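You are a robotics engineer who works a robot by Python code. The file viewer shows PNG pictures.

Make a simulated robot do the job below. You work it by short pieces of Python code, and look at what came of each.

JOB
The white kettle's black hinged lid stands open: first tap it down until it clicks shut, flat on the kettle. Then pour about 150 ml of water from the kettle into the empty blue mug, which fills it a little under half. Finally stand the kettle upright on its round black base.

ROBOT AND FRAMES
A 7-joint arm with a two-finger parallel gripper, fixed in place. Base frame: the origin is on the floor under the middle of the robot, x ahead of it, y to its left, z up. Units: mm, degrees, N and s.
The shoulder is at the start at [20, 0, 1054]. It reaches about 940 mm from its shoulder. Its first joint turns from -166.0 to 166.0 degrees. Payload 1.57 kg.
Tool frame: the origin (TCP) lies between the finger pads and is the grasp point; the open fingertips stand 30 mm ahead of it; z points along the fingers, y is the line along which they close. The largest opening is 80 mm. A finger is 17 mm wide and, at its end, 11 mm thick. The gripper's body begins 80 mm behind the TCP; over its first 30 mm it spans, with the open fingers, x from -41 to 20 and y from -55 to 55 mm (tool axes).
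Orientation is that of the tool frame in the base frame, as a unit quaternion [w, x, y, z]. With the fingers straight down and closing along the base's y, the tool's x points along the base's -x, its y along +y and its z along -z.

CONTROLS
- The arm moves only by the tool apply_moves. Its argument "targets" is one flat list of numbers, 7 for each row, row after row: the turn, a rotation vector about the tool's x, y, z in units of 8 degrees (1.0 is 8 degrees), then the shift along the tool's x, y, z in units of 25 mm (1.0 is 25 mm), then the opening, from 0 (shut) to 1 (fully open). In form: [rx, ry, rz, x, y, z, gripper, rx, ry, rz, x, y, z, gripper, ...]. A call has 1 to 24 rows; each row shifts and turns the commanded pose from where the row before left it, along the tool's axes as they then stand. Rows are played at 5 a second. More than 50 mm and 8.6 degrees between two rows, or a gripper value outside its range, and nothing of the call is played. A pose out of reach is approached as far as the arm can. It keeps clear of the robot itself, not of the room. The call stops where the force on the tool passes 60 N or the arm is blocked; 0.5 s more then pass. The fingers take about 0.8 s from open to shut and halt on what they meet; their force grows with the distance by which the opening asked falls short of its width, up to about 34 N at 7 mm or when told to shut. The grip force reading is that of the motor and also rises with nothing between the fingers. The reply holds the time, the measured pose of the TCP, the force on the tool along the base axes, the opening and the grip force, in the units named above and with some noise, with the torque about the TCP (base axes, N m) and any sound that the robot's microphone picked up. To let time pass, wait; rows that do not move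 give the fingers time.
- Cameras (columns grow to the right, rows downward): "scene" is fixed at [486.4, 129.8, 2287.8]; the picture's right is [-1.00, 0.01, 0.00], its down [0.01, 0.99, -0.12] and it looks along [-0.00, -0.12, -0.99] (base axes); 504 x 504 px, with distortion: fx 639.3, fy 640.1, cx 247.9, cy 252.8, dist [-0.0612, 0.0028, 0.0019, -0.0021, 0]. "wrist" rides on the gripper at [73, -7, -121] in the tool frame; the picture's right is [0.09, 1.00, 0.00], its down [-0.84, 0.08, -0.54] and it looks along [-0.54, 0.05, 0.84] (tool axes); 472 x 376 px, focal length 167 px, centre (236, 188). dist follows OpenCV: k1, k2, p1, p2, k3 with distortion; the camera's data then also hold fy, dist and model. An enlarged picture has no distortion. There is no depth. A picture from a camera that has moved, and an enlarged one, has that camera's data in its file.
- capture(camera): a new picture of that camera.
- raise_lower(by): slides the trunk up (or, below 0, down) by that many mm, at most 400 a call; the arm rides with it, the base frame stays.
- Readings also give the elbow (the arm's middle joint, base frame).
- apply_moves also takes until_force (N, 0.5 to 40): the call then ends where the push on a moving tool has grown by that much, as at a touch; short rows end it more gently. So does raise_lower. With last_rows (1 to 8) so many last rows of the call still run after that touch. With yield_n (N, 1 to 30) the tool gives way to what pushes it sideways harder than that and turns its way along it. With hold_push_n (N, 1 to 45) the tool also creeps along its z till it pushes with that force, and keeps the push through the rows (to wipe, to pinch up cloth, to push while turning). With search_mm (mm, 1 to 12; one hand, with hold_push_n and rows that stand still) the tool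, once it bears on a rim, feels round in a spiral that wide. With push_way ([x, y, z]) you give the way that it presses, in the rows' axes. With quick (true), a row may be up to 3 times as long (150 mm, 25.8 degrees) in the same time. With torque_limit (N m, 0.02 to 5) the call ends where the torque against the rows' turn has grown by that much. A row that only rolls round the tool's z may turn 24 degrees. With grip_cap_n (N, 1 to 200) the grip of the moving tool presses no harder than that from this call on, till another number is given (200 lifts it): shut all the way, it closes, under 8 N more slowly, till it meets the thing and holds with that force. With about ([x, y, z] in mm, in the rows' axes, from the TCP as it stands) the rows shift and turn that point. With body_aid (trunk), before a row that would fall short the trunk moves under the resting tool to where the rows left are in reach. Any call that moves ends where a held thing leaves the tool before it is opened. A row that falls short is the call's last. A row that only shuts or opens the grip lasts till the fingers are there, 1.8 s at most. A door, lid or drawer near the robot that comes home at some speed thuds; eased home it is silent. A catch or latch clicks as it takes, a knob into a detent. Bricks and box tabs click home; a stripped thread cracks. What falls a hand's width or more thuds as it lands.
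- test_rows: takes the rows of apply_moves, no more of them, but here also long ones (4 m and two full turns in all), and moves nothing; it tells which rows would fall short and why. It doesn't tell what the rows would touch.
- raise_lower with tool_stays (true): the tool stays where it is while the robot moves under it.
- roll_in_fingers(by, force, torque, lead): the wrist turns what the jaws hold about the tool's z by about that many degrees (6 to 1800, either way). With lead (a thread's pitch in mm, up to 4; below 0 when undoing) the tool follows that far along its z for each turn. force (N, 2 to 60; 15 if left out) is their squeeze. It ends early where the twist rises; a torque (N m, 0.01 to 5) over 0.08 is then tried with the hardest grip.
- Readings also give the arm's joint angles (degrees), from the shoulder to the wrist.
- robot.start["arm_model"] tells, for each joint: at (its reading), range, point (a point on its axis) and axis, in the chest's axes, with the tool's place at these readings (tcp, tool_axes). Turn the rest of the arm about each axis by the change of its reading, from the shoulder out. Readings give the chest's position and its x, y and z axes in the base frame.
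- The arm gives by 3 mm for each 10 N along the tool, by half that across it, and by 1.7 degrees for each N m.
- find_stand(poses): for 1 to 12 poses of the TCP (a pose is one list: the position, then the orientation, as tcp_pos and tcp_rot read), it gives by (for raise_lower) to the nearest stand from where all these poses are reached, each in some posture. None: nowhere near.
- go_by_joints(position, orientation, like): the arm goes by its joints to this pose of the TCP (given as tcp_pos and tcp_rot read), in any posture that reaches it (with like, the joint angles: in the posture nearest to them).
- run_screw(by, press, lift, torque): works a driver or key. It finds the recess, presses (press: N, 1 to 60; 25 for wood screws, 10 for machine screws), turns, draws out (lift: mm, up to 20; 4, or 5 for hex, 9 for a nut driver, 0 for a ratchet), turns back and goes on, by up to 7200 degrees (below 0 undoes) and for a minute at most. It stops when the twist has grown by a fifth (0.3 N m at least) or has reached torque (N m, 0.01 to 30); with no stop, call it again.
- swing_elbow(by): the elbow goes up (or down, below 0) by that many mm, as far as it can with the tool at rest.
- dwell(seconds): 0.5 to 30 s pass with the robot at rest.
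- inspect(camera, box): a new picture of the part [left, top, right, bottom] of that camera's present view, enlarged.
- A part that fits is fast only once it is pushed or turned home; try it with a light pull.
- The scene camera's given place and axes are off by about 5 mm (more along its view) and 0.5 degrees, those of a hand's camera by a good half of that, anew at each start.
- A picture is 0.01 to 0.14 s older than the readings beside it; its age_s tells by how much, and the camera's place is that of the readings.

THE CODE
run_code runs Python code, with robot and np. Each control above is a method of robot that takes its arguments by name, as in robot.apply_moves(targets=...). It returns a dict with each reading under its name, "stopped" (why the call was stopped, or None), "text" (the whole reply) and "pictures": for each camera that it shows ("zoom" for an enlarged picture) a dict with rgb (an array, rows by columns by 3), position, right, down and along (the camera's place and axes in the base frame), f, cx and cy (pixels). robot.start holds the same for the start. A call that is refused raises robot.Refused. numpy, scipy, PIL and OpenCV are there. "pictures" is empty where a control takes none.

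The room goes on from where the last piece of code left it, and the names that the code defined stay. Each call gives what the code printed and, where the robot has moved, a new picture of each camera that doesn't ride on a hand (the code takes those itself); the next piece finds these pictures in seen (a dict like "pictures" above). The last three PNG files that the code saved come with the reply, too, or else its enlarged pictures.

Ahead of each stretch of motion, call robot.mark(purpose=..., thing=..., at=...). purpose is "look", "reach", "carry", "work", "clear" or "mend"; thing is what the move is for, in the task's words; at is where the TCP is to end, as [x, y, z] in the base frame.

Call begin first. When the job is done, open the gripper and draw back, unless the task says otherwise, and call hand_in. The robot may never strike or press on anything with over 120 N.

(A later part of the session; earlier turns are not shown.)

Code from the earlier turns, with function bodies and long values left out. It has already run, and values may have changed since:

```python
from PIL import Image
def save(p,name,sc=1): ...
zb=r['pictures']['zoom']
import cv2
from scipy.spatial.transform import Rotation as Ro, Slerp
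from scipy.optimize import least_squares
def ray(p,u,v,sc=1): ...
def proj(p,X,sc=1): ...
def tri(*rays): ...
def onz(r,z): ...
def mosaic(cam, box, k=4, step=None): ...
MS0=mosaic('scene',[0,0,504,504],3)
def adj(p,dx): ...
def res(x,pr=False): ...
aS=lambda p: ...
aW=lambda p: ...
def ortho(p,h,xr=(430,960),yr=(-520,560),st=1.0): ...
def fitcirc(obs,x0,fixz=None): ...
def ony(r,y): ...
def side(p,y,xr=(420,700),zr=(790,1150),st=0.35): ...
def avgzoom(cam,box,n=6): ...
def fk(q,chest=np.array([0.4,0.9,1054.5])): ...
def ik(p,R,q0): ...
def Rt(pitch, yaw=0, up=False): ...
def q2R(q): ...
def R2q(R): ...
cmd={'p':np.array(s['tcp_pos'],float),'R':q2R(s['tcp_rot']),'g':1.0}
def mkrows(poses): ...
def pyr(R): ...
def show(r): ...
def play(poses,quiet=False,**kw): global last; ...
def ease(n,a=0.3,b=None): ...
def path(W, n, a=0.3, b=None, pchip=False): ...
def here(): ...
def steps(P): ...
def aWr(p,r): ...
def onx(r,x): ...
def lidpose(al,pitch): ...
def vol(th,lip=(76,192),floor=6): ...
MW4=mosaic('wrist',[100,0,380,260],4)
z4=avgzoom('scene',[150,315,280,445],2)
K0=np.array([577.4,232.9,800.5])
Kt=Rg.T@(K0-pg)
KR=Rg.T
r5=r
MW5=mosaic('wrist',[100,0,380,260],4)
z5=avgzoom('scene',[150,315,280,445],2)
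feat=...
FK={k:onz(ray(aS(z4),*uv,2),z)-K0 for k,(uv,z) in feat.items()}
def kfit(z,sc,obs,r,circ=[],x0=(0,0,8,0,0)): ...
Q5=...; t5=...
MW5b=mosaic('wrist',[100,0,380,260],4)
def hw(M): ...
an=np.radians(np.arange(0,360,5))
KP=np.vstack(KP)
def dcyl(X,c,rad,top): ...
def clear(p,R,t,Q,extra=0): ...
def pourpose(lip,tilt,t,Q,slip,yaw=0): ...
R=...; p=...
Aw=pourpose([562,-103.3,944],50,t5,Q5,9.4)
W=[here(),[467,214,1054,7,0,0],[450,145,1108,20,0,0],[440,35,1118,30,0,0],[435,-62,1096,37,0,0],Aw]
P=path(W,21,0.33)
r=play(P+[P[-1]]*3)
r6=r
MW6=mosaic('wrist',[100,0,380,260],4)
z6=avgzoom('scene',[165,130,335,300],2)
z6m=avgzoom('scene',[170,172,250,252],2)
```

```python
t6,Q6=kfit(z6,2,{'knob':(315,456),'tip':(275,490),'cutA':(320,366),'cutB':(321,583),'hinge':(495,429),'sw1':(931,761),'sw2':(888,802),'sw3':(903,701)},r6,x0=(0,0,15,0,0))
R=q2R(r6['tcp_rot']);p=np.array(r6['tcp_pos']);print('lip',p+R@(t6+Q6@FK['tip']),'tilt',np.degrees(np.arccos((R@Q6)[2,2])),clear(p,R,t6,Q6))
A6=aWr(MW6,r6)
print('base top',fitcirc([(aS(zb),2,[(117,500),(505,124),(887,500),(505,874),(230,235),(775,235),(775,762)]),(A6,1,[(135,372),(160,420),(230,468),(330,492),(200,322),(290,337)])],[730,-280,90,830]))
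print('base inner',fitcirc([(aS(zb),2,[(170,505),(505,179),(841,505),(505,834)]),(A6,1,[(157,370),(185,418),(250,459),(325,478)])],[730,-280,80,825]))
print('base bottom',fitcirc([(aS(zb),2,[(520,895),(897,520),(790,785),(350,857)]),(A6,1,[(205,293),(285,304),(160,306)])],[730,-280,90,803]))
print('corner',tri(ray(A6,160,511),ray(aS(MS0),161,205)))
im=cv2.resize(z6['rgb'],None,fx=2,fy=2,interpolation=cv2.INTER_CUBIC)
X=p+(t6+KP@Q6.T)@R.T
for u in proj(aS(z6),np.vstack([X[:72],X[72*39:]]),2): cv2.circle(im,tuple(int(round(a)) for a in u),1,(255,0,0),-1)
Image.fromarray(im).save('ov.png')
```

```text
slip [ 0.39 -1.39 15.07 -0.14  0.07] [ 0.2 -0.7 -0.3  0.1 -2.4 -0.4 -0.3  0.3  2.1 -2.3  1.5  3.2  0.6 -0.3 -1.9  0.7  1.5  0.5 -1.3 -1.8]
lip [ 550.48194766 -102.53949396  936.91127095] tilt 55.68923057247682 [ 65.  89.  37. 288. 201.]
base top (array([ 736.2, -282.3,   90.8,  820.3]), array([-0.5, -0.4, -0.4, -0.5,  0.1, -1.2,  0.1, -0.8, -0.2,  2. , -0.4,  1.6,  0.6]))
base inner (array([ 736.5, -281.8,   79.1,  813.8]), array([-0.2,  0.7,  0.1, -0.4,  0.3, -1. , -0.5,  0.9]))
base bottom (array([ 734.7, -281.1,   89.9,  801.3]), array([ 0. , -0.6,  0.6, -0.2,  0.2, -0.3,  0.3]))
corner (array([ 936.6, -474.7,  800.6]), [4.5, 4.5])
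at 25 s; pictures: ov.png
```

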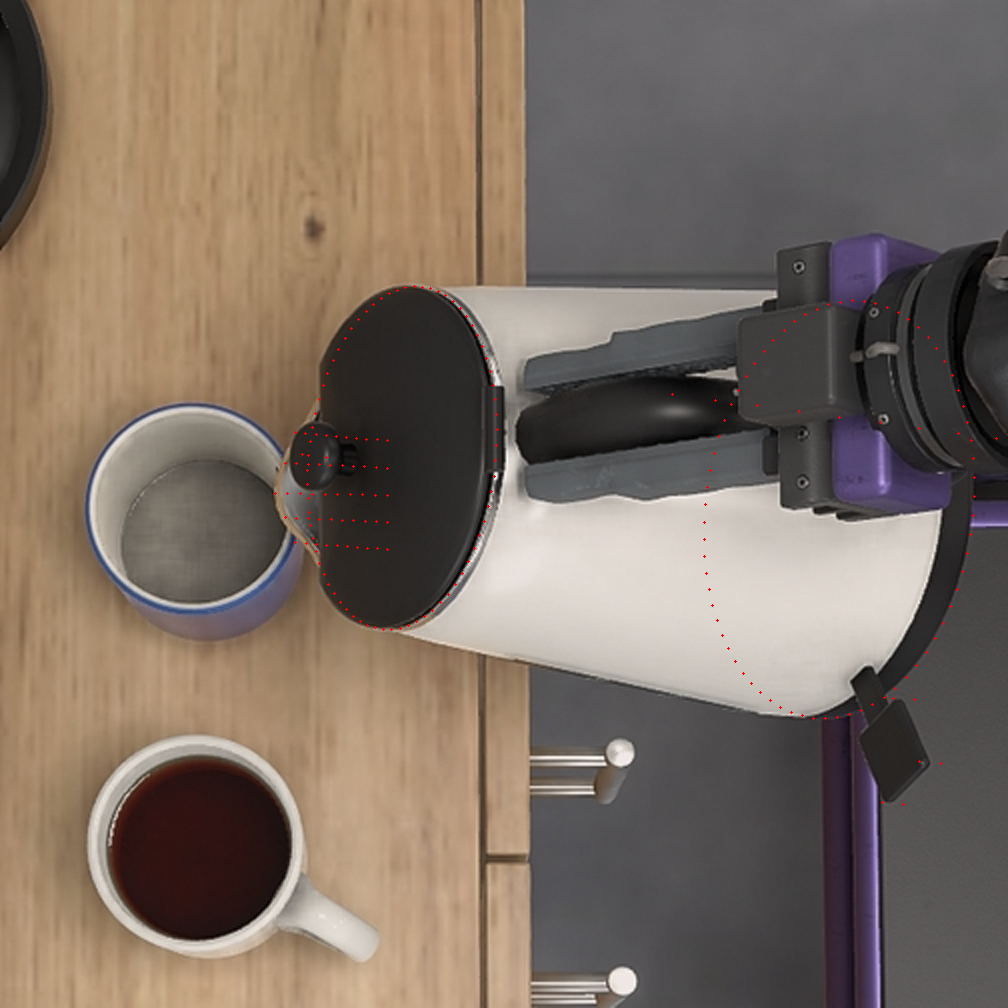

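```python
cmd['p']=np.array(r6['tcp_pos'],float);cmd['R']=Rt(pyr(q2R(r6['tcp_rot']))[0])
SL=15.2;tK,QK=t6,Q6
LIP=np.array([568,-103.3,915.])
def pp(lip,tilt):
    w=pourpose(lip,tilt,tK,QK,SL);return (np.array(w[:3]),Rt(w[3]),0.0)
def slipnow():
    z=robot.inspect(camera='wrist',box=[215,0,333,94])['pictures']['zoom']
    g=z['rgb'].astype(float).mean(2);o=[]
    for v in (20,100,300):
        row=g[v-4:v+5].mean(0);idx=np.where(row[:440]<115)[0];o.append(int(idx[-1]+460))
    return o
def mugshot(name=None):
    z=robot.inspect(camera='scene',box=[170,172,250,252])['pictures']['zoom']
    if name: save(z,name,2)
    return z
print(slipnow())
W=[here(),pourpose([562,-103,923],58.5,tK,QK,SL),pourpose([567.5,-103.3,916],61.5,tK,QK,SL),pourpose(LIP,65,tK,QK,SL)]
P=path(W,13,0.2,0.7);print(steps(P));print(np.min([clear(p,R,tK,QK) for p,R,g in P],0))
t=robot.test_rows(targets=mkrows(P+[pp(LIP,a) for a in(68,71,74,77,80)]));print(t['text'])
if 'every row' in t['text']:
    robot.mark(purpose='work',thing="pour about 150 ml of water from the kettle into the blue mug",at=[round(float(v)) for v in pp(LIP,69)[0]])
    r=play(P+[P[-1]]*4);r7=r
    z7=mugshot('m.png');print(slipnow())
```

```text
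[850, 826, 767]
(array([2., 5., 6., 6., 5., 5., 4., 3., 3., 2., 2., 1., 0.]), array([0.2, 0.6, 0.8, 0.9, 1. , 1.1, 1.1, 1. , 0.9, 0.8, 0.6, 0.3, 0.1]))
[ 54.  71.  17. 277. 177.]
every row is in reach
clock: 29.8
tcp_pos: [475.5, -103.2, 1064.8]
tcp_rot: [0.342, -0.001, 0.94, 0.002]
contact_force: [0.5, 0.3, -14.2]
mean force: [-0.11, -0.02, -13.92]
moment: [-0.04, -0.73, 0.03]
grip_width: 23.9
gripper_force: 34.0
joint angles: [94.0, 55.4, 108.1, 128.4, -81.9, 51.3, 49.5]
elbow: [34.6, -294.1, 1268.6]
joints allow a turn about the tool's z of: [210.0, -220.0]
trunk travel left (down, up): [-70.0, 45.0]
chest position: [0.5, -0.3, 1055.8]
chest axes: [[1.0, 0.0, -0.0006], [0.0, 1.0, 0.0002], [0.0006, -0.0002, 1.0]]
pitch,yaw,roll [50.01  0.19  0.18] cmd [ 475.8 -103.8 1065.4] [49.8 -0.   0. ]
[809, 789, 739]
at 31 s; pictures: scene, m.png
```

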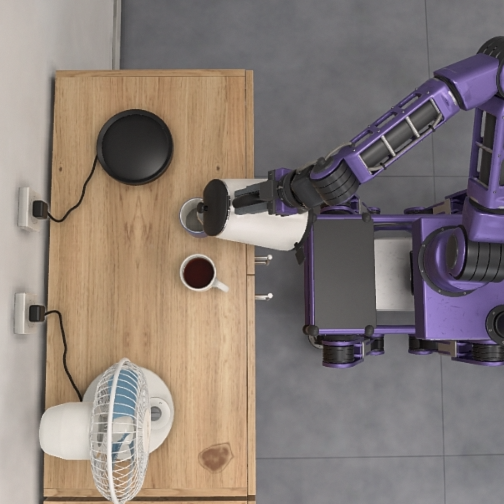

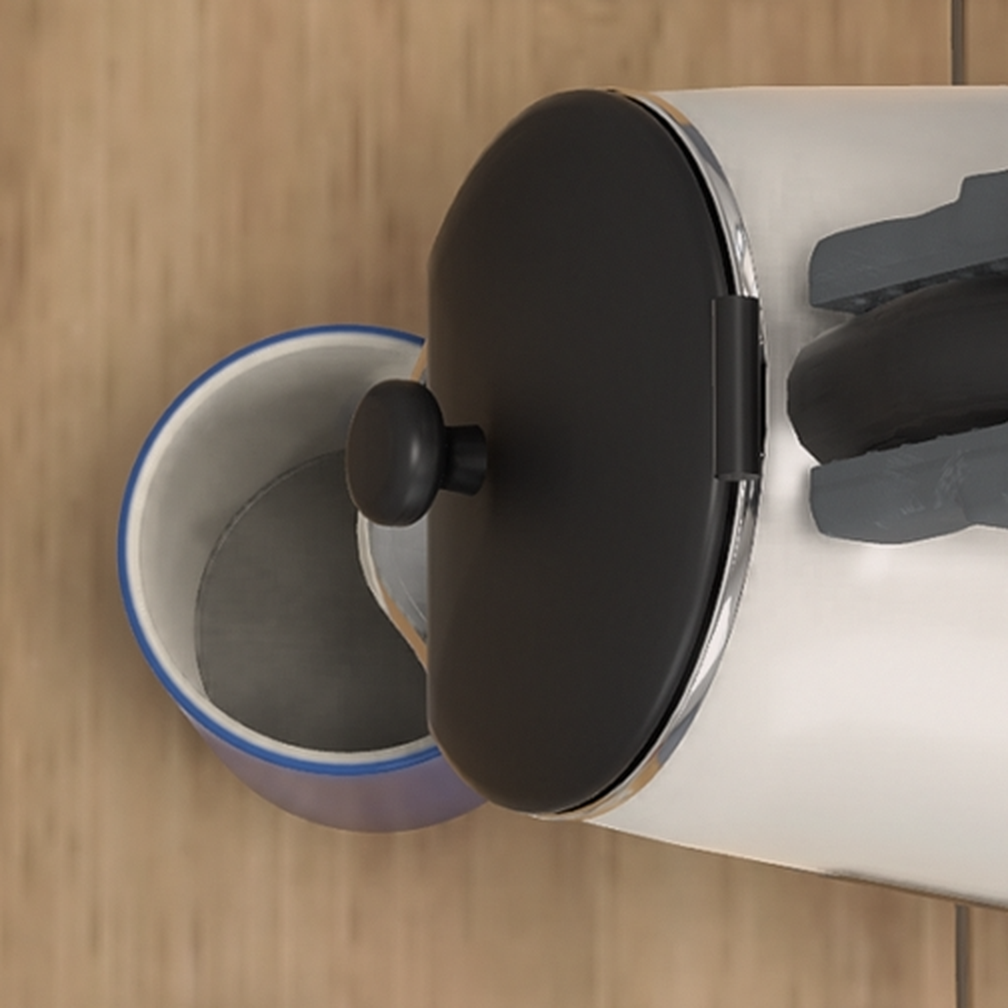

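```python
import time
for i in range(3):
    print(slipnow());time.sleep(0.3)
c=robot.capture(camera='wrist');print({k:v for k,v in c.items() if k!='pictures'})
z7=avgzoom('scene',[165,130,335,300],2);save(z7,'z7.png',2)
MW7=mosaic('wrist',[100,0,380,260],4);print(hw(MW7));save(MW7,'MW7.png')
```

```text
[806, 786, 737]
[806, 786, 737]
[806, 786, 737]
{'stopped': None, 'text': 'taken', 'taken': ''}
[(524, 805), (519, 786), (509, 737), 833]
at 31 s; pictures: z7.png, MW7.png
```

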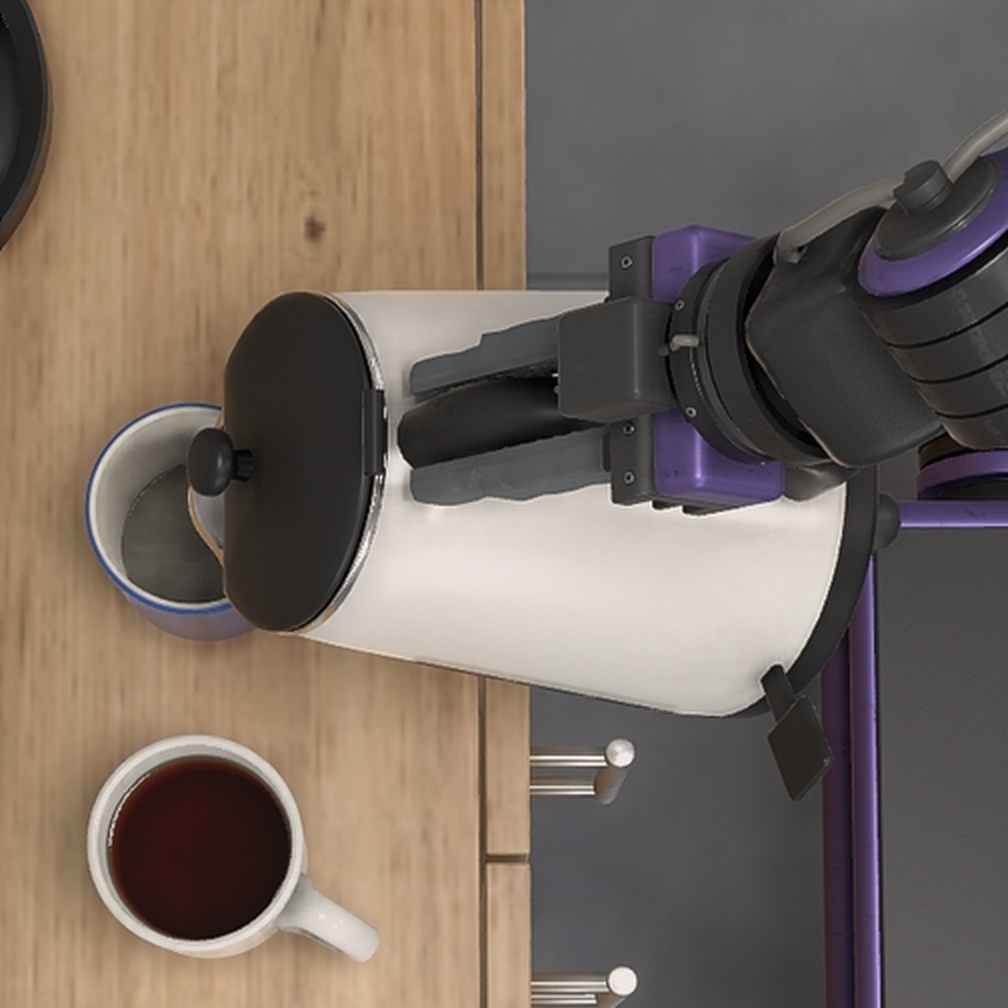

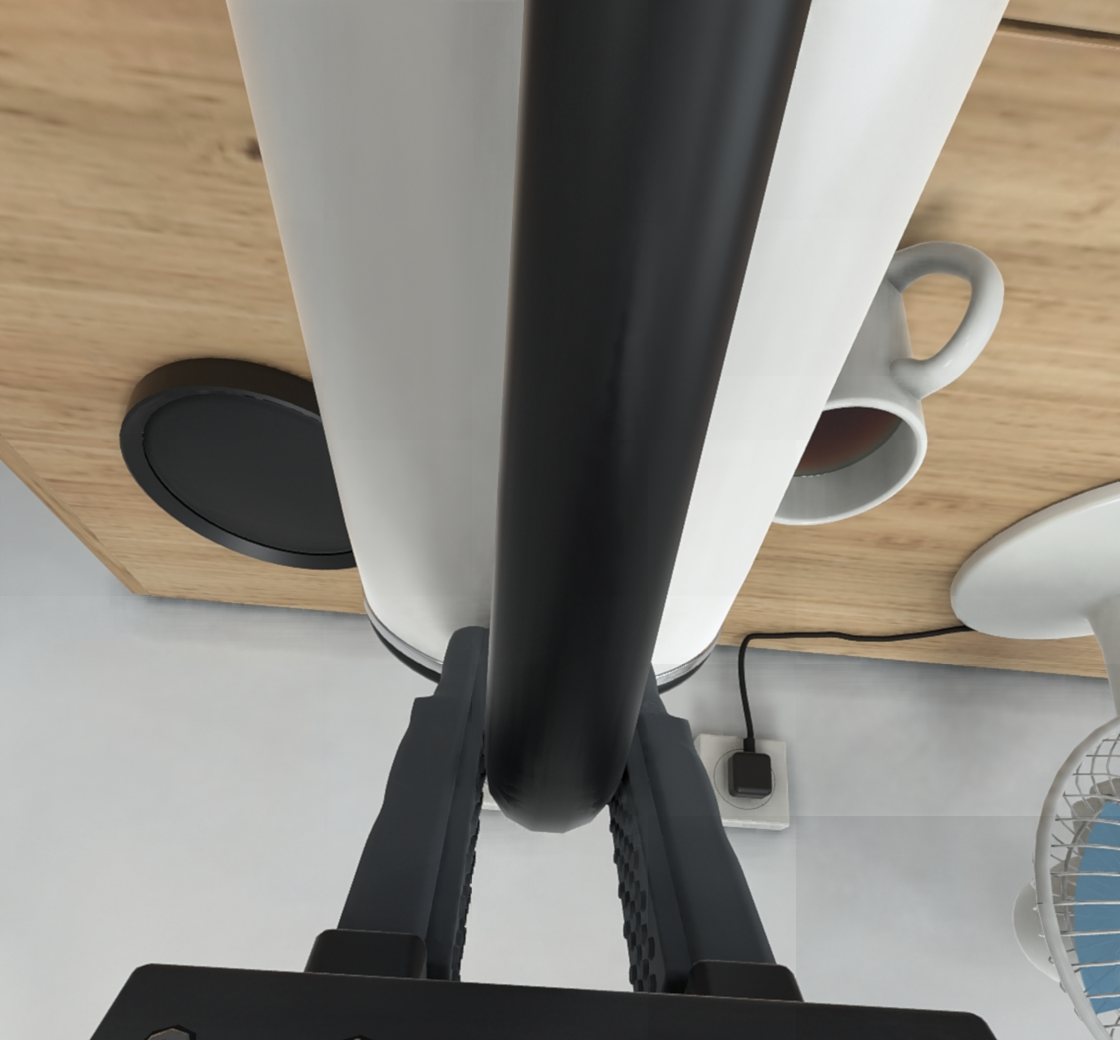

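```python
t7,Q7=kfit(z7,2,{'knob':(212,462),'tip':(187,499),'cutA':(224,372),'cutB':(225,589),'hinge':(373,433),'sw1':(833,757),'sw2':(794,801),'sw3':(807,698)},r7,x0=(0,0,9,0,0))
R=q2R(r7['tcp_rot']);p=np.array(r7['tcp_pos']);tilt=np.degrees(np.arccos((R@Q7)[2,2]));print('lip',p+R@(t7+Q7@FK['tip']),'tilt',tilt,clear(p,R,t7,Q7))
SL=tilt-pyr(R)[0];tK,QK=t7,Q7;print(SL)
cmd['p']=p.copy();cmd['R']=Rt(pyr(R)[0])
KS=np.array([566,192,800.5])
def footpose(tilt,dz=0,c=None,yaw=0):
    c=KS if c is None else c
    R=Rt(tilt-SL,yaw);e=c+78*np.array([np.cos(np.radians(yaw)),np.sin(np.radians(yaw)),0])+[0,0,dz]
    return [*(e-R@(tK+QK@[78,0,0])),tilt-SL,yaw,0]
W=[here(),[455,-85,1090,41,0,0],[440,0,1112,31,0,0],[455,120,1110,23,0,0],[505,182,1075,16,0,0],footpose(20,12)]
P1=path(W,21,0.3);print(steps(P1))
for p,R,g in P1: print(p.round(0),pyr(R)[0],clear(p,R,tK,QK),clear(p,R,tK,QK,4),clear(p,R,tK,QK,-4))
W2=[footpose(20,12),footpose(19,0),footpose(12,-0.5),footpose(6,-0.5),footpose(0,-0.5)];print(np.round(W2,1))
P2=path(W2,12,0.3)
phi=36;off=KS-K0
G2=np.array([478,233,887])+off*[1,1,0]
L=[(np.array(w[:3]),Rt(w[3]),0) for w in W[1:]+W2[1:]]+[(G2+[-20,0,50],Rt(15),.5),(G2,Rt(phi),.5),(G2+[0,0,100],Rt(phi),0),(np.array([380,30,1060]),Rt(phi+30),0),(np.array([360,-103,1040]),Rt(phi+55),0),(np.array([405,-103,1047]),Rt(phi+70),0),(np.array([420,-103,1065]),Rt(phi+78),0)]
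print(robot.test_rows(targets=mkrows(L))['text']);print(robot.test_rows(targets=mkrows(P1))['text'])
```

```text
slip [ 0.51 -0.65  8.97  0.03 -0.24] [ 0.3 -0.3  0.1 -0.2 -4.2  0.3 -0.2 -1.1  1.7 -1.4  1.4  2.8  1.6  0.2 -1.6  1.8  1.8 -0.2 -0.6 -1.3]
lip [ 583.08848261 -102.42909438  924.07996095] tilt 59.14685419342384 [ 45.  68.  12. 272. 175.]
9.136854193423844
(array([ 2.,  7., 11., 14., 18., 22., 25., 26., 26., 26., 25., 25., 25., 26., 25., 24., 21., 18., 14.,  9.,  3.]), array([0.6, 1.7, 2.7, 3.3, 3.3, 2.9, 2.4, 2. , 1.8, 1.6, 1.6, 1.6, 1.7, 1.8, 1.9, 2. , 2. , 1.7, 1.4, 0.9, 0.3]))
[ 474. -102. 1066.] 49.42 [ 46.  69.  13. 272. 177.] [ 57.  71.  18. 275. 178.] [ 33.  66.   7. 269. 177.]
[ 470. -100. 1071.] 47.68 [ 47.  71.  17. 269. 183.] [ 59.  73.  23. 272. 184.] [ 34.  68.  11. 266. 184.]
[ 464.  -95. 1079.] 44.98 [ 48.  74.  24. 265. 194.] [ 60.  77.  30. 268. 194.] [ 37.  70.  17. 262. 196.]
[ 456.  -87. 1088.] 41.69 [ 50.  75.  32. 257. 210.] [ 62.  79.  39. 260. 208.] [ 42.  71.  25. 254. 211.]
[ 450.  -73. 1097.] 38.41 [ 53.  73.  41. 245. 228.] [ 62.  78.  48. 248. 226.] [ 50.  67.  33. 242. 223.]
[ 445.  -53. 1104.] 35.52 [ 58.  67.  52. 227. 243.] [ 64.  73.  59. 230. 246.] [ 58.  60.  44. 224. 237.]
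[ 442.  -28. 1108.] 33.15 [ 62.  60.  66. 206. 258.] [ 65.  67.  73. 210. 263.] [ 63.  52.  58. 203. 252.]
[ 440.   -2. 1112.] 31.16 [ 66.  48.  79. 185. 274.] [ 67.  57.  86. 188. 279.] [ 68.  38.  72. 182. 267.]
[ 439.   24. 1114.] 29.39 [ 69.  37.  92. 164. 289.] [ 68.  47.  99. 167. 295.] [ 72.  26.  85. 160. 282.]
[ 440.   49. 1116.] 27.74 [ 71.  29. 106. 143. 304.] [ 70.  40. 113. 147. 310.] [ 74.  17.  99. 140. 297.]
[ 442.   74. 1116.] 26.16 [ 72.  24. 120. 124. 318.] [ 70.  36. 126. 128. 324.] [ 76.  13. 113. 120. 310.]
[ 447.   98. 1114.] 24.56 [ 72.  22. 133. 103. 329.] [ 69.  33. 139. 107. 336.] [ 76.  11. 127.  99. 321.]
[ 456.  121. 1110.] 22.89 [ 69.  22. 145.  79. 338.] [ 66.  32. 150.  84. 345.] [ 74.  12. 139.  75. 331.]
[ 467.  143. 1103.] 21.08 [ 65.  24. 156.  55. 345.] [ 61.  32. 161.  60. 352.] [ 70.  17. 151.  51. 338.]
[ 482.  162. 1094.] 19.13 [ 58.  30. 165.  32. 349.] [ 53.  35. 169.  37. 355.] [ 63.  26. 161.  27. 342.]
[ 497.  177. 1082.] 17.09 [ 49.  37. 172.  11. 349.] [ 44.  40. 175.  16. 355.] [ 55.  36. 169.   8. 343.]
[ 511.  185. 1069.] 15.11 [ 38.  45. 176.   0. 346.] [ 33.  45. 179.   0. 352.] [ 45.  46. 173.   0. 340.]
[ 524.  189. 1056.] 13.37 [ 28.  50. 176.   0. 341.] [ 22.  48. 179.   0. 347.] [ 35.  51. 175.   0. 336.]
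[ 533.  190. 1045.] 12.01 [ 19.  52. 176.   0. 337.] [ 13.  52. 178.   0. 342.] [ 27.  51. 176.   0. 332.]
[ 538.  191. 1038.] 11.15 [ 14.  52. 177.   0. 334.] [  7.  54. 178.   0. 339.] [ 22.  51. 176.   0. 330.]
[ 540.  191. 1036.] 10.86 [ 12.  52. 177.   0. 334.] [  5.  54. 178.   0. 338.] [ 20.  52. 176.   0. 329.]
[[ 540.4  191.4 1035.7   10.9    0.     0. ]
 [ 536.6  191.4 1021.8    9.9    0.     0. ]
 [ 510.4  191.4 1006.6    2.9    0.     0. ]
 [ 489.5  191.4  991.5   -3.1    0.     0. ]
 [ 470.3  191.4  974.3   -9.1    0.     0. ]]
every row is in reach
every row is in reach
at 31 s; pictures: scene
```

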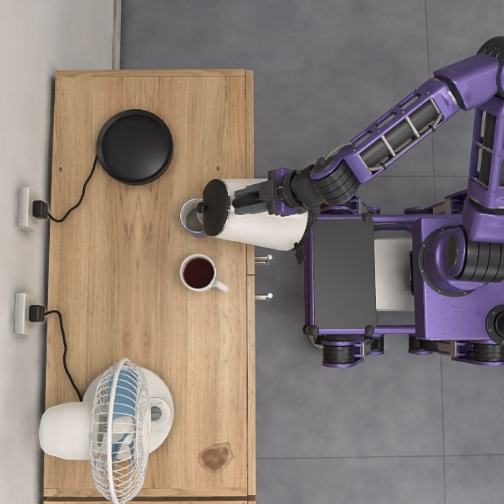

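```python
KS=np.array([554,-348,800.5])
W=[here(),[462,-122,1082,42,0,0],[455,-200,1090,31,0,0],[478,-300,1075,21,0,0],[512,-342,1055,14.5,0,0],footpose(21,12)]
P1=path(W,18,0.3);print(steps(P1))
for p,R,g in P1: print(p.round(0),pyr(R)[0],clear(p,R,tK,QK),clear(p,R,tK,QK,4),clear(p,R,tK,QK,-4))
W2=[footpose(21,12),footpose(20,0),footpose(12,-0.5),footpose(6,-0.5),footpose(0,-0.5)];print(np.round(W2,1))
off=KS-K0
G2=np.array([478,233,887])+off*[1,1,0]
L=[(np.array(w[:3]),Rt(w[3]),0) for w in W[1:]+W2[1:]]+[(G2+[-20,0,50],Rt(15),.5),(G2,Rt(phi),.5),(G2+[0,0,100],Rt(phi),0),(np.array([380,-220,1040]),Rt(phi+30),0),(np.array([360,-103,1040]),Rt(phi+55),0),(np.array([405,-103,1047]),Rt(phi+70),0),(np.array([420,-103,1065]),Rt(phi+78),0)]
print(robot.test_rows(targets=mkrows(L))['text']);print(robot.test_rows(targets=mkrows(P1+L[5:9]))['text'])
```

```text
(array([ 2.,  7., 11., 14., 18., 21., 23., 23., 23., 22., 22., 22., 23., 21., 18., 15., 10.,  3.]), array([0.7, 2. , 3. , 3.5, 3.3, 2.9, 2.5, 2.2, 2.1, 2.1, 2.1, 2.3, 2.5, 2.4, 2. , 1.4, 0.9, 0.3]))
[ 474. -104. 1066.] 49.33 [ 45.  70.  12. 273. 175.] [ 57.  72.  17. 277. 176.] [ 32.  68.   7. 270. 175.]
[ 471. -108. 1071.] 47.37 [ 45.  76.  14. 276. 178.] [ 57.  78.  20. 279. 178.] [ 32.  73.   8. 273. 178.]
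[ 466. -115. 1077.] 44.39 [ 43.  84.  17. 281. 181.] [ 56.  87.  23. 284. 181.] [ 33.  80.  10. 278. 183.]
[ 460. -126. 1084.] 40.92 [ 42.  95.  19. 290. 184.] [ 53.  98.  26. 293. 182.] [ 37.  91.  11. 287. 187.]
[ 457. -143. 1088.] 37.59 [ 43. 108.  20. 305. 185.] [ 50. 112.  28. 307. 181.] [ 42. 103.  12. 302. 181.]
[ 455. -164. 1091.] 34.69 [ 44. 123.  23. 323. 177.] [ 46. 127.  31. 325. 178.] [ 45. 118.  15. 321. 171.]
[ 455. -188. 1091.] 32.2 [ 45. 139.  29. 344. 167.] [ 44. 143.  37. 346. 173.] [ 46. 134.  21. 342. 159.]
[ 456. -211. 1089.] 29.96 [ 44. 155.  39. 365. 155.] [ 43. 159.  46. 366. 162.] [ 46. 151.  32. 363. 147.]
[ 458. -234. 1087.] 27.85 [ 43. 171.  51. 385. 144.] [ 41. 175.  57. 386. 151.] [ 46. 167.  44. 384. 134.]
[ 462. -255. 1084.] 25.78 [ 41. 187.  64. 404. 131.] [ 39. 191.  69. 406. 140.] [ 45. 183.  59. 403. 121.]
[ 468. -276. 1080.] 23.65 [ 39. 202.  78. 423. 118.] [ 36. 205.  82. 424. 127.] [ 43. 197.  74. 422. 107.]
[ 476. -297. 1076.] 21.39 [ 37. 211.  93. 441. 103.] [ 33. 217.  96. 442. 113.] [ 42. 204.  90. 440.  92.]
[ 487. -316. 1071.] 18.93 [ 35. 217.  98. 458.  86.] [ 30. 222. 105. 459.  97.] [ 40. 211.  91. 457.  74.]
[ 500. -332. 1064.] 16.51 [ 31. 221.  98. 472.  68.] [ 26. 226. 104. 472.  79.] [ 37. 217.  93. 468.  56.]
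[ 512. -342. 1055.] 14.48 [ 25. 223.  99. 476.  50.] [ 19. 227. 103. 480.  61.] [ 32. 219.  96. 473.  38.]
[ 523. -346. 1046.] 13.04 [ 18. 222.  99. 478.  35.] [ 12. 226. 101. 481.  46.] [ 26. 219.  98. 474.  23.]
[ 530. -348. 1040.] 12.16 [ 14. 221. 100. 478.  25.] [  7. 224. 101. 481.  36.] [ 21. 219. 100. 475.  13.]
[ 532. -349. 1037.] 11.86 [ 12. 221. 100. 478.  21.] [  6. 224. 101. 481.  32.] [ 19. 219. 100. 475.  10.]
[[ 532.3 -348.6 1037.4   11.9    0.     0. ]
 [ 528.4 -348.6 1023.7   10.9    0.     0. ]
 [ 498.4 -348.6 1006.6    2.9    0.     0. ]
 [ 477.5 -348.6  991.5   -3.1    0.     0. ]
 [ 458.3 -348.6  974.3   -9.1    0.     0. ]]
every row is in reach
every row is in reach
at 31 s; pictures: scene
```

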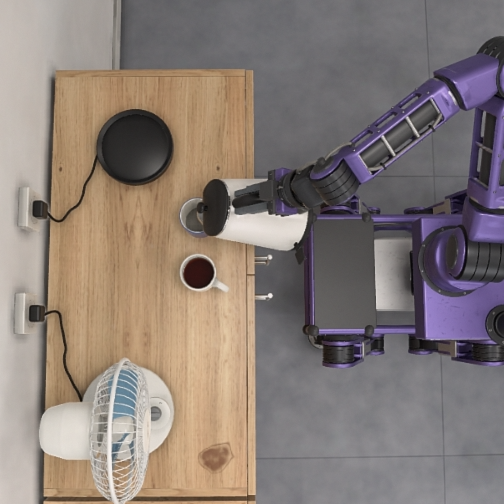

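```python
W=[here(),[460,-122,1086,42,0,0],[454,-200,1095,31,0,0],[478,-300,1078,21,0,0],[512,-342,1056,14.5,0,0],footpose(21,12)]
P1=path(W,17,0.3)
robot.mark(purpose='mend',thing="the white kettle: it slips in the grip, so set it down to grip the handle lower",at=[458,-349,974])
r=play(P1);r8=r;print(slipnow())
z8=avgzoom('scene',[130,45,280,195],2);save(z8,'z8.png',2)
```

```text
clock: 35.2
tcp_pos: [531.4, -348.0, 1035.4]
tcp_rot: [0.625, 0.0, 0.78, -0.003]
contact_force: [-0.5, 0.9, -13.5]
moment: [0.04, 0.5, -0.01]
grip_width: 24.1
gripper_force: 33.9
joint angles: [105.1, 90.2, 95.1, 112.5, -111.7, 18.8, 23.8]
elbow: [-36.2, -355.4, 1058.2]
joints allow a turn about the tool's z of: [170.0, -260.0]
trunk travel left (down, up): [-70.0, 45.0]
chest position: [0.8, 0.3, 1053.5]
chest axes: [[1.0, 0.0, -0.0008], [0.0, 1.0, 0.0004], [0.0008, -0.0004, 1.0]]
pitch,yaw,roll [12.59 -0.22 -0.27] cmd [ 532.3 -348.6 1037.4] [11.86 -0.    0.  ]
[807, 787, 738]
at 35 s; pictures: scene, z8.png
```

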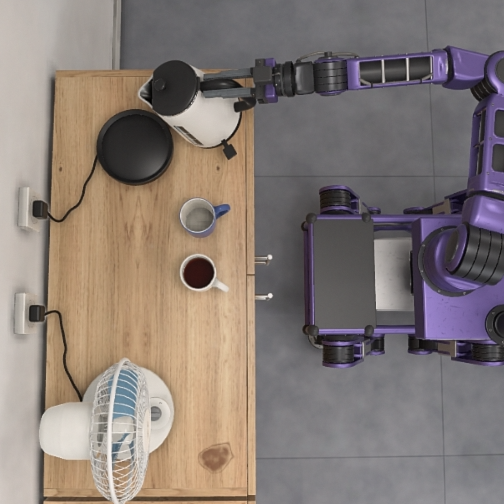

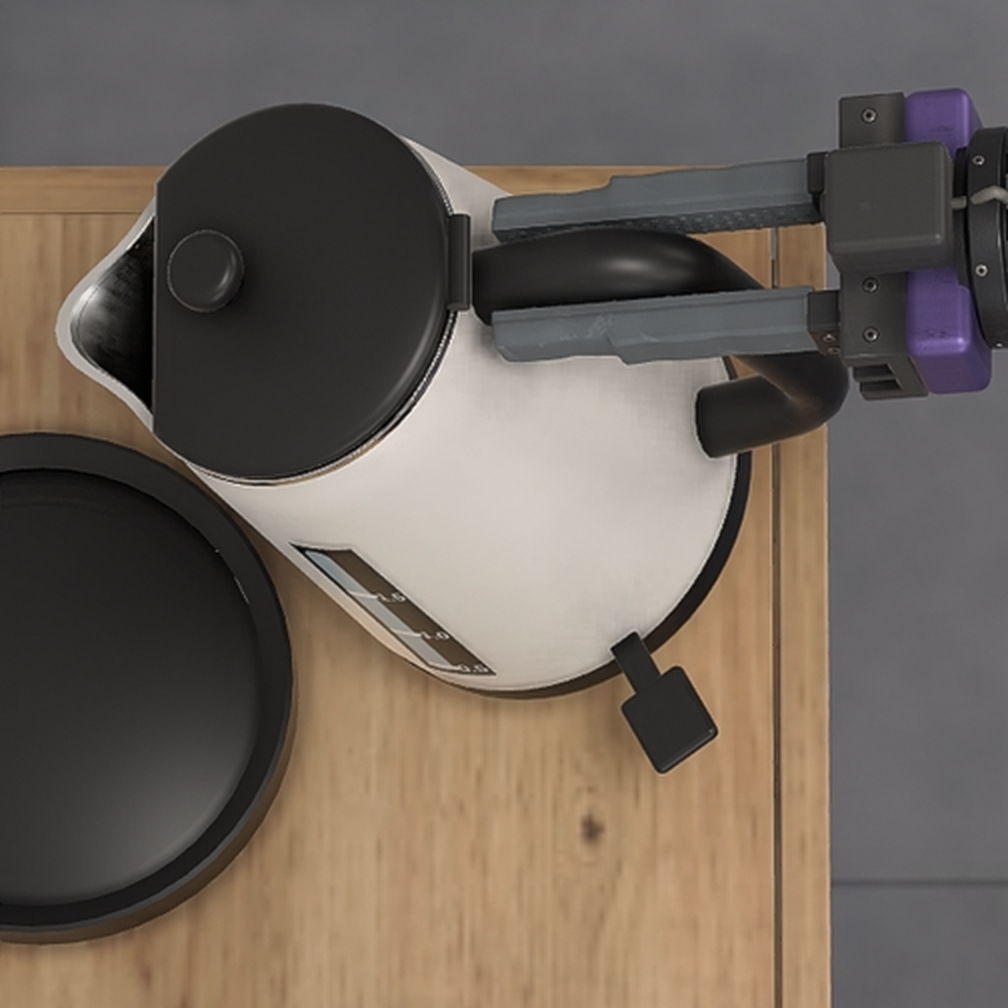

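```python
W2=[here(),footpose(18,3),footpose(13,0.5),footpose(6,0),footpose(0,-0.3)]
P2=path(W2,12,0.25,0.5);print(steps(P2))
t=robot.test_rows(targets=mkrows(P2));print(t['text'])
if 'every row' in t['text']:
    r=play(P2+[P2[-1]]*2);r9=r;print(slipnow())
    z9=avgzoom('scene',[140,45,290,195],2);save(z9,'z9.png',2)
```

```text
(array([ 3.,  9., 11., 11., 11., 11., 11., 10.,  9.,  7.,  4.,  1.]), array([0.5, 1.4, 2.1, 2.4, 2.5, 2.5, 2.5, 2.3, 2. , 1.5, 1. , 0.3]))
every row is in reach
clock: 38.1
tcp_pos: [455.8, -348.4, 977.4]
tcp_rot: [0.767, -0.003, 0.641, 0.001]
contact_force: [-3.4, 0.6, -3.1]
mean force: [-2.96, -0.24, -3.83]
moment: [0.06, -0.05, 0.01]
grip_width: 24.1
gripper_force: 34.0
joint angles: [119.7, 111.1, 84.3, 118.4, -125.6, -5.2, 14.3]
elbow: [-114.9, -308.9, 918.9]
joints allow a turn about the tool's z of: [180.0, -220.0]
trunk travel left (down, up): [-70.0, 45.0]
chest position: [0.4, 0.3, 1050.9]
chest axes: [[1.0, 0.0, 0.0001], [0.0, 1.0, 0.0002], [-0.0001, -0.0002, 1.0]]
pitch,yaw,roll [-10.23   0.31  -0.19] cmd [ 458.3 -348.6  974.5] [-9.14 -0.    0.  ]
[816, 795, 899]
at 38 s; pictures: scene, z9.png
```

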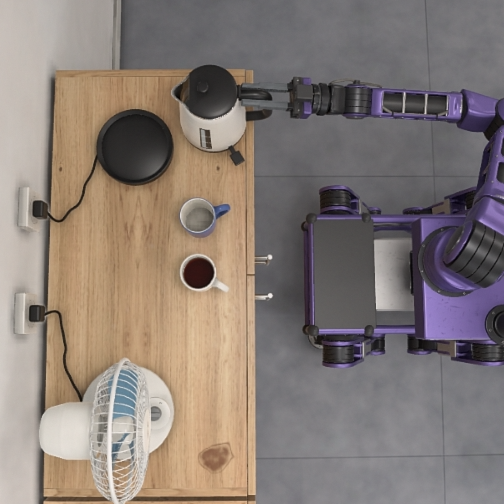

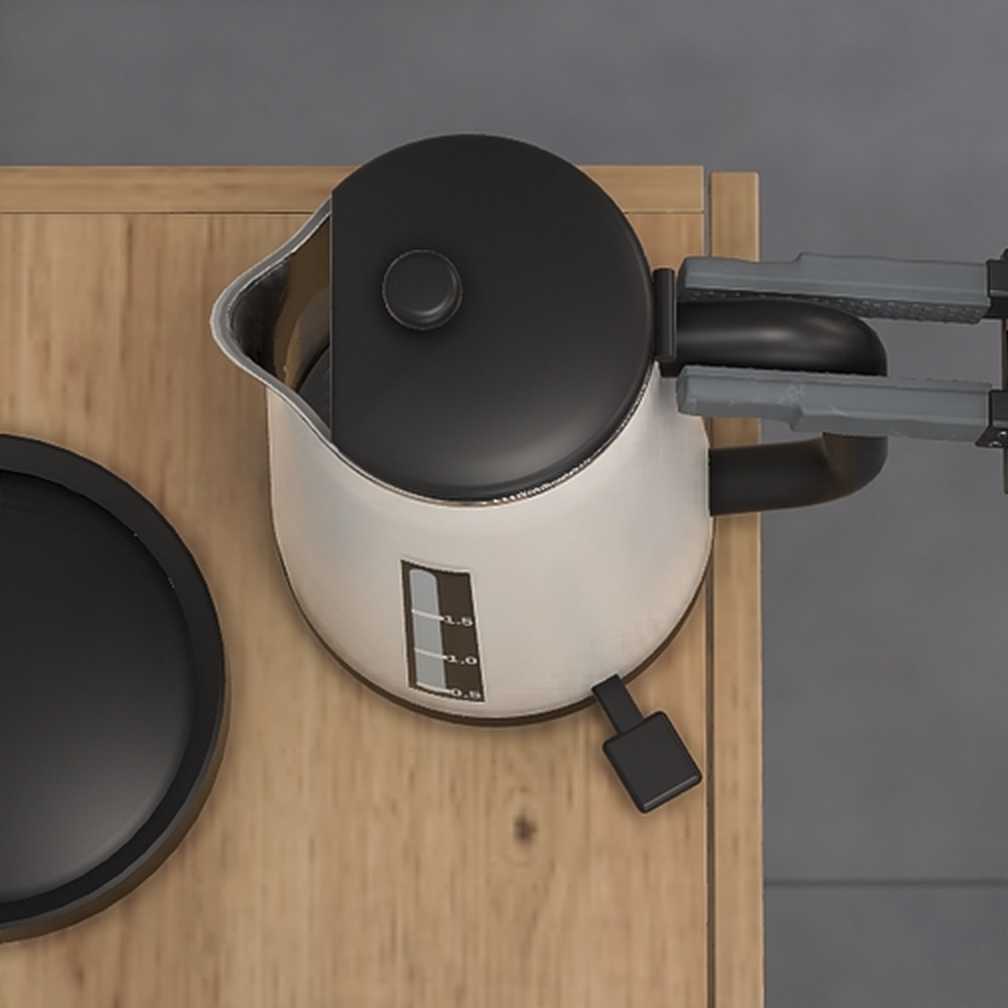

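```python
t9,Q9=kfit(z9,2,{'knob':(422,289),'tip':(210,318),'cutA':(332,194),'cutB':(333,441),'hinge':(665,315),'sw1':(703,778),'sw2':(645,813),'sw3':(661,711)},r9,x0=(0,0,10,0,0))
R=q2R(r9['tcp_rot']);p=np.array(r9['tcp_pos']);print('centre',p+R@t9,'rot',np.degrees(Ro.from_matrix(R@Q9).as_rotvec()),'front',p+R@(t9+Q9@[78,0,0]))
print('foot',fitcirc([(aS(z9),2,[(495,727),(400,707),(330,657),(585,706),(680,627),(285,582)])],[554,-348,78],801.5))
print('lid',fitcirc([(aS(z9),2,[(470,134),(655,318),(600,188),(380,158),(470,501),(600,449)])],[554,-348,59],998))
for uv in [(712,482),(790,478),(845,455),(886,420),(825,438),(700,337),(800,335)]: print(uv,ony(ray(aS(z9),*uv,2),-348.3).round(1))
```

```text
slip [ 0.92 -0.54  9.82 -0.1   0.04] [ 0.5 -0.3 -0.2  0.   0.4 -0.7 -0.   1.3 -0.2 -1.2 -0.5 -0.   0.2  0.4 -0.4 -0.4 -0.5  0.2  1.   0.2]
centre [ 552.35560763 -347.14348899  803.11105331] rot [ 0.00680148 -0.24235582  0.73647083] front [ 630.34846632 -346.14093959  803.4410355 ]
foot (array([ 552. , -349. ,   79.1]), array([ 0.1,  0.1,  0.1, -0.4,  0.2, -0.1]))
lid (array([ 551.5, -347.6,   59.2]), array([ 0.6, -0.4,  0. , -0.4,  0. ,  0.3]))
(712, 482) [ 473.8 -348.3  835.5]
(790, 478) [ 446.5 -348.3  839.5]
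(845, 455) [ 428.1 -348.3  863.8]
(886, 420) [ 415.6 -348.3  899.5]
(825, 438) [ 435.6 -348.3  881.5]
(700, 337) [ 478.5 -348.3  978.4]
(800, 335) [ 446.8 -348.3  979.9]
at 38 s; pictures: none, as the robot has not moved
```

```python
cmd['p']=np.array(r9['tcp_pos'],float)+[0.9,0,0.5];cmd['R']=Rt(-10.1)
p0=cmd['p']+[-1,0,-2.5]
Pa=[(p0,cmd['R'],0.0),(p0,cmd['R'],0.55)]
W=[[*p0,-10.1,0,0.55],[444,-348.5,945,6,0,0.55],[439,-348.6,905,27,0,0.55],[445,-348.7,887.5,36,0,0.42]]
Pb=path(W,11,0.3)
hx=427.5
hp=np.array([[hx-12,z] for z in range(850,952,3)]+[[hx+25-37*np.cos(a),952+37*np.sin(a)] for a in np.linspace(0,np.pi/2,15)])
for p,R,g in Pb:
    tip=max(((p+R@[sx,0,30])[0]-(551.5-np.sqrt((78-0.098*((p+R@[sx,0,30])[2]-801))**2-144))) for sx in(-8.5,8.5))
    T=(np.c_[hp[:,0],np.full(len(hp),p[1]),hp[:,1]]-p)@R;m=(T[:,0]>-43)&(T[:,0]<22)
    print(p.round(0),pyr(R)[0],round(-tip,1),round(T[m,2].min()+80,1))
t=robot.test_rows(targets=mkrows(Pa+Pb));print(t['text'],steps(Pa+Pb))
if 'every row' in t['text']:
    robot.mark(purpose='mend',thing="the white kettle's handle: grip anew at its middle",at=[453,-349,887])
    r=play(Pa+Pb+[Pb[-1]]);r10=r
    z10=avgzoom('scene',[140,45,290,195],2);save(z10,'z10.png',2)
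    MW10=mosaic('wrist',[100,0,380,260],4);save(MW10,'MW10.png')
```

```text
[ 455. -348.  973.] -8.86 5.5 37.1
[ 452. -348.  967.] -5.41 7.6 41.3
[ 448. -348.  957.] -0.5 10.6 46.9
[ 445. -348.  947.] 4.84 13.9 50.3
[ 441. -349.  937.] 10.23 15.7 51.2
[ 439. -349.  927.] 15.64 16.7 49.2
[ 438. -349.  916.] 21.04 16.6 43.8
[ 439. -349.  906.] 26.41 14.9 35.2
[ 441. -349.  897.] 31.32 11.6 25.6
[ 444. -349.  890.] 34.76 8.7 17.2
[ 445. -349.  888.] 36.0 7.7 14.1
every row is in reach (array([ 3.,  0.,  3.,  7., 10., 11., 11., 11., 10., 10., 10.,  7.,  3.]), array([0. , 0. , 1.2, 3.5, 4.9, 5.3, 5.4, 5.4, 5.4, 5.4, 4.9, 3.4, 1.2]))
clock: 42.4
tcp_pos: [444.2, -348.2, 884.2]
tcp_rot: [0.446, 0.001, 0.895, 0.0]
contact_force: [-0.3, 0.0, -0.1]
moment: [-0.02, -0.04, 0.0]
grip_width: 32.8
gripper_force: 0.1
joint angles: [107.6, 68.7, 69.5, 118.0, -96.9, 10.2, 19.9]
elbow: [-51.8, -335.0, 1176.8]
joints allow a turn about the tool's z of: [170.0, -260.0]
trunk travel left (down, up): [-70.0, 45.0]
chest position: [0.6, 0.4, 1055.8]
chest axes: [[1.0, 0.0, -0.0001], [0.0, 1.0, 0.0], [0.0001, 0.0, 1.0]]
pitch,yaw,roll [37.02 -0.1   0.05] cmd [ 445.  -348.7  887.5] [36. -0.  0.]
at 42 s; pictures: scene, z10.png, MW10.png
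```

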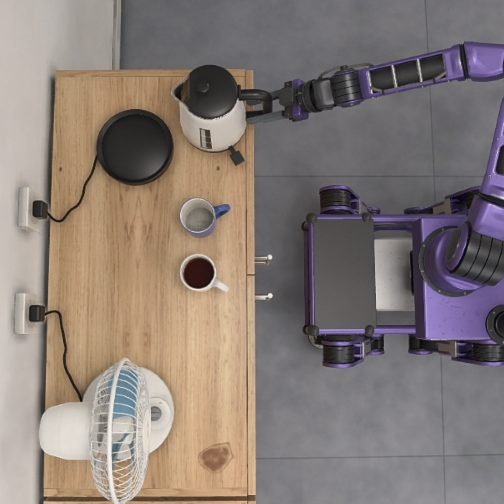

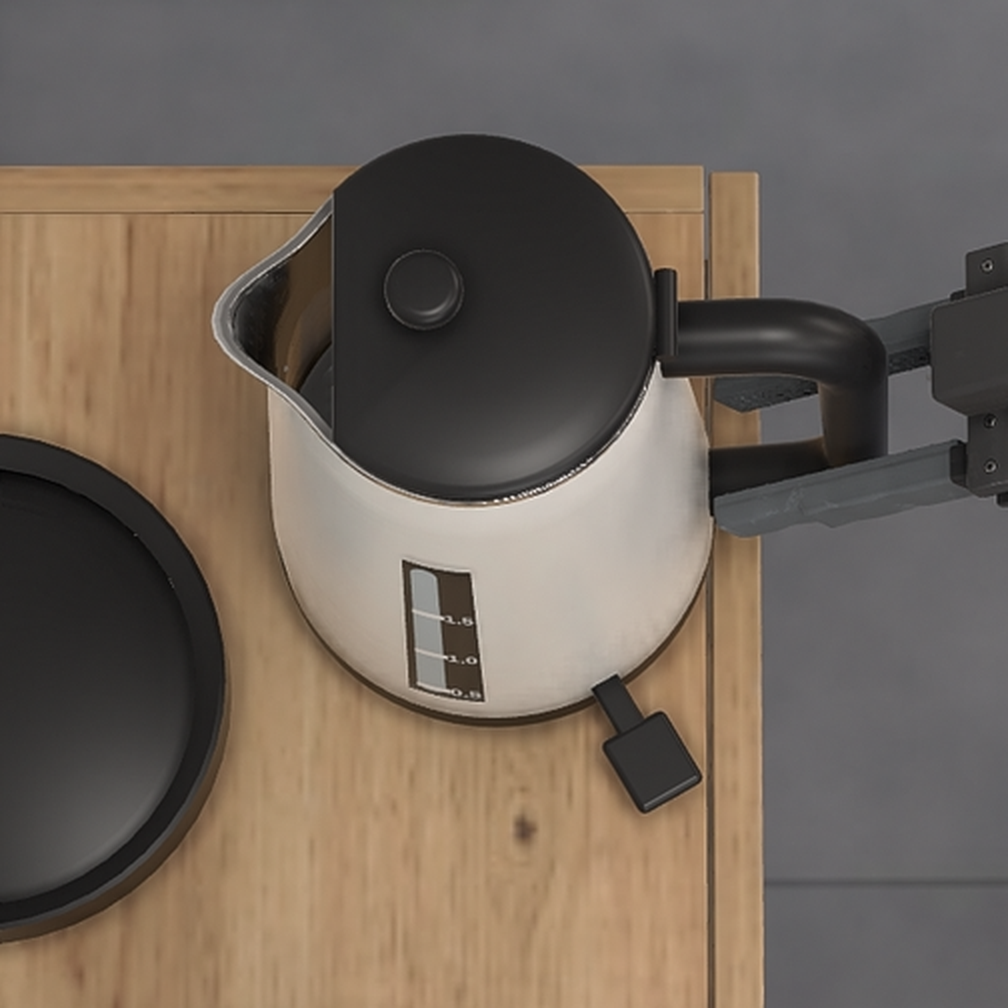

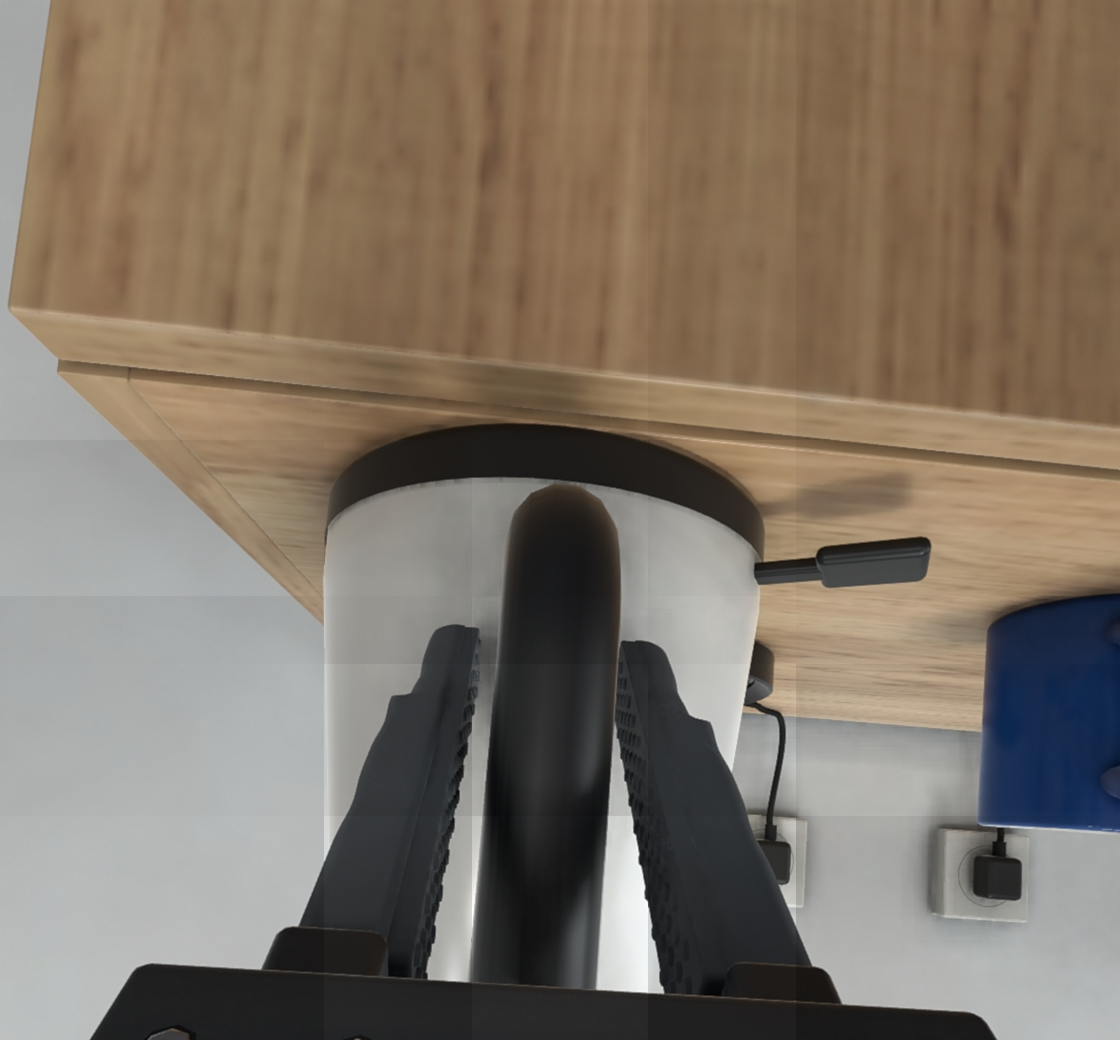

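```python
A10=aWr(MW10,r10)
print('corner',tri(ray(A10,58,373),ray(aS(z10),703,166,2)),'sw',tri(ray(A10,931,541),ray(aS(z10),703,778,2)))
print('foot',fitcirc([(A10,1,[(540,423),(430,434),(350,468),(650,443),(730,482)]),(aS(z10),2,[(495,727),(400,707),(330,657),(585,706),(680,627),(285,582)])],[554,-348,78,801]))
print('bar',[onx(ray(A10,u,v),427.5).round(1) for u,v in [(499,640),(617,650),(480,850),(605,860)]])
print('mug rim',onx(ray(A10,1050,827),560).round(1))
cmd['p']=np.array(r10['tcp_pos'],float);cmd['R']=Rt(37.0)
p0=cmd['p'].copy()
P=[(p0+[dx,0,min(dx/2,2)],Rt(37-min(dx/8,.5)),0.36) for dx in (2.5,5,6.5,7.7,8.9,10.1,11.3,12.5)]
r=play(P,until_force=2.5)
```

```text
corner (array([ 475.9, -479.2,  797.9]), [0.1, 0.1]) sw (array([ 477.3, -245.7,  819.8]), [0.4, 0.4])
foot (array([ 552.4, -347.9,   77.8,  799.5]), array([ 1.1, -0.8, -0.3,  0.2, -0.7, -0.2, -0.2,  0.1, -0.4,  0.9,  0.5]))
bar [array([ 427.5, -359.2,  869. ]), array([ 427.5, -337. ,  869. ]), array([ 427.5, -359.6,  908.1]), array([ 427.5, -336.6,  908.3])]
mug rim [ 560. -140.  894.]
clock: 44.4
tcp_pos: [453.9, -349.2, 885.5]
tcp_rot: [0.45, 0.001, 0.893, 0.0]
contact_force: [-0.8, 0.7, -0.1]
moment: [-0.01, -0.02, 0.02]
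grip_width: 29.0
gripper_force: 0.0
joint angles: [106.6, 69.3, 69.9, 117.1, -98.3, 10.5, 21.4]
elbow: [-45.9, -338.1, 1172.8]
joints allow a turn about the tool's z of: [170.0, -260.0]
trunk travel left (down, up): [-70.0, 45.0]
chest position: [0.5, 0.4, 1055.8]
chest axes: [[1.0, 0.0, 0.0], [0.0, 1.0, 0.0], [0.0, 0.0, 1.0]]
stopped in row 7: the force on the tool changed by as much as was asked; the commanded pose now lies on the row's line, as far along as the tool got
pitch,yaw,roll [36.51 -0.1   0.05] cmd [ 453.9 -349.2  885.5] [36.51 -0.1   0.05]
at 44 s; pictures: scene
```

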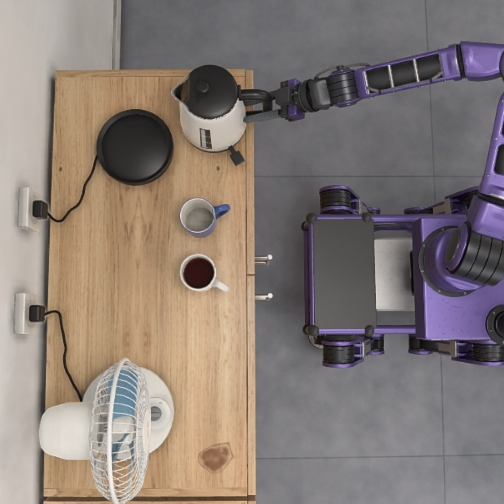

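```python
p0=cmd['p']+[0,0.9,0]
r=play([(p0,Rt(36.5),0.0)]*2);r11=r
z11=avgzoom('scene',[140,45,290,195],2);MW11=mosaic('wrist',[100,0,380,260],4);save(MW11,'MW11.png')
print('scene shift',cv2.phaseCorrelate(z10['rgb'][60:380,100:340].mean(2),z11['rgb'][60:380,100:340].mean(2)))
if 20<r['grip_width']<27:
    P=path([here(),[*(p0+[0,0,16]),35.2,0,0],[*(p0+[-4,2,42]),34.5,0,0]],6,0.4)
    robot.mark(purpose='carry',thing="the white kettle",at=[round(float(v)) for v in P[-1][0]])
    r=play(P+[P[-1]]*3);r12=r
    z12=avgzoom('scene',[140,45,290,195],2);save(z12,'z12.png',2)
    MW12=mosaic('wrist',[100,0,380,260],4);save(MW12,'MW12.png')
```

```text
clock: 44.8
tcp_pos: [453.4, -348.8, 885.6]
tcp_rot: [0.45, 0.001, 0.893, 0.0]
contact_force: [-1.6, -2.7, 1.4]
moment: [-0.19, 0.13, -0.3]
grip_width: 22.6
gripper_force: 33.9
joint angles: [106.7, 69.4, 70.0, 117.3, -98.7, 10.6, 21.7]
elbow: [-45.2, -335.6, 1169.3]
joints allow a turn about the tool's z of: [170.0, -260.0]
trunk travel left (down, up): [-70.0, 45.0]
chest position: [0.5, 0.3, 1055.8]
chest axes: [[1.0, 0.0, 0.0], [0.0, 1.0, 0.0001], [0.0, -0.0001, 1.0]]
pitch,yaw,roll [36.51 -0.1   0.05] cmd [ 453.9 -348.3  885.5] [36.5 -0.   0. ]
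scene shift ((-0.23427680464794776, 0.046715522813769894), 0.9834210310531148)
clock: 47.2
tcp_pos: [449.9, -343.8, 928.2]
tcp_rot: [0.457, -0.001, 0.889, -0.001]
contact_force: [-0.7, -0.2, -14.5]
mean force: [0.04, 0.17, -13.59]
moment: [0.02, 1.15, 0.03]
grip_width: 22.7
gripper_force: 34.1
joint angles: [110.1, 68.2, 76.1, 119.0, -88.8, 13.9, 13.8]
elbow: [-64.3, -331.1, 1183.2]
joints allow a turn about the tool's z of: [360.0, -180.0]
trunk travel left (down, up): [-70.0, 45.0]
chest position: [1.4, -0.8, 1055.3]
chest axes: [[1.0, 0.0, -0.0008], [0.0, 1.0, 0.0005], [0.0008, -0.0005, 1.0]]
pitch,yaw,roll [35.59  0.05 -0.15] cmd [ 449.9 -346.3  927.5] [34.5 -0.   0. ]
at 47 s; pictures: scene, MW11.png, z12.png, MW12.png
```

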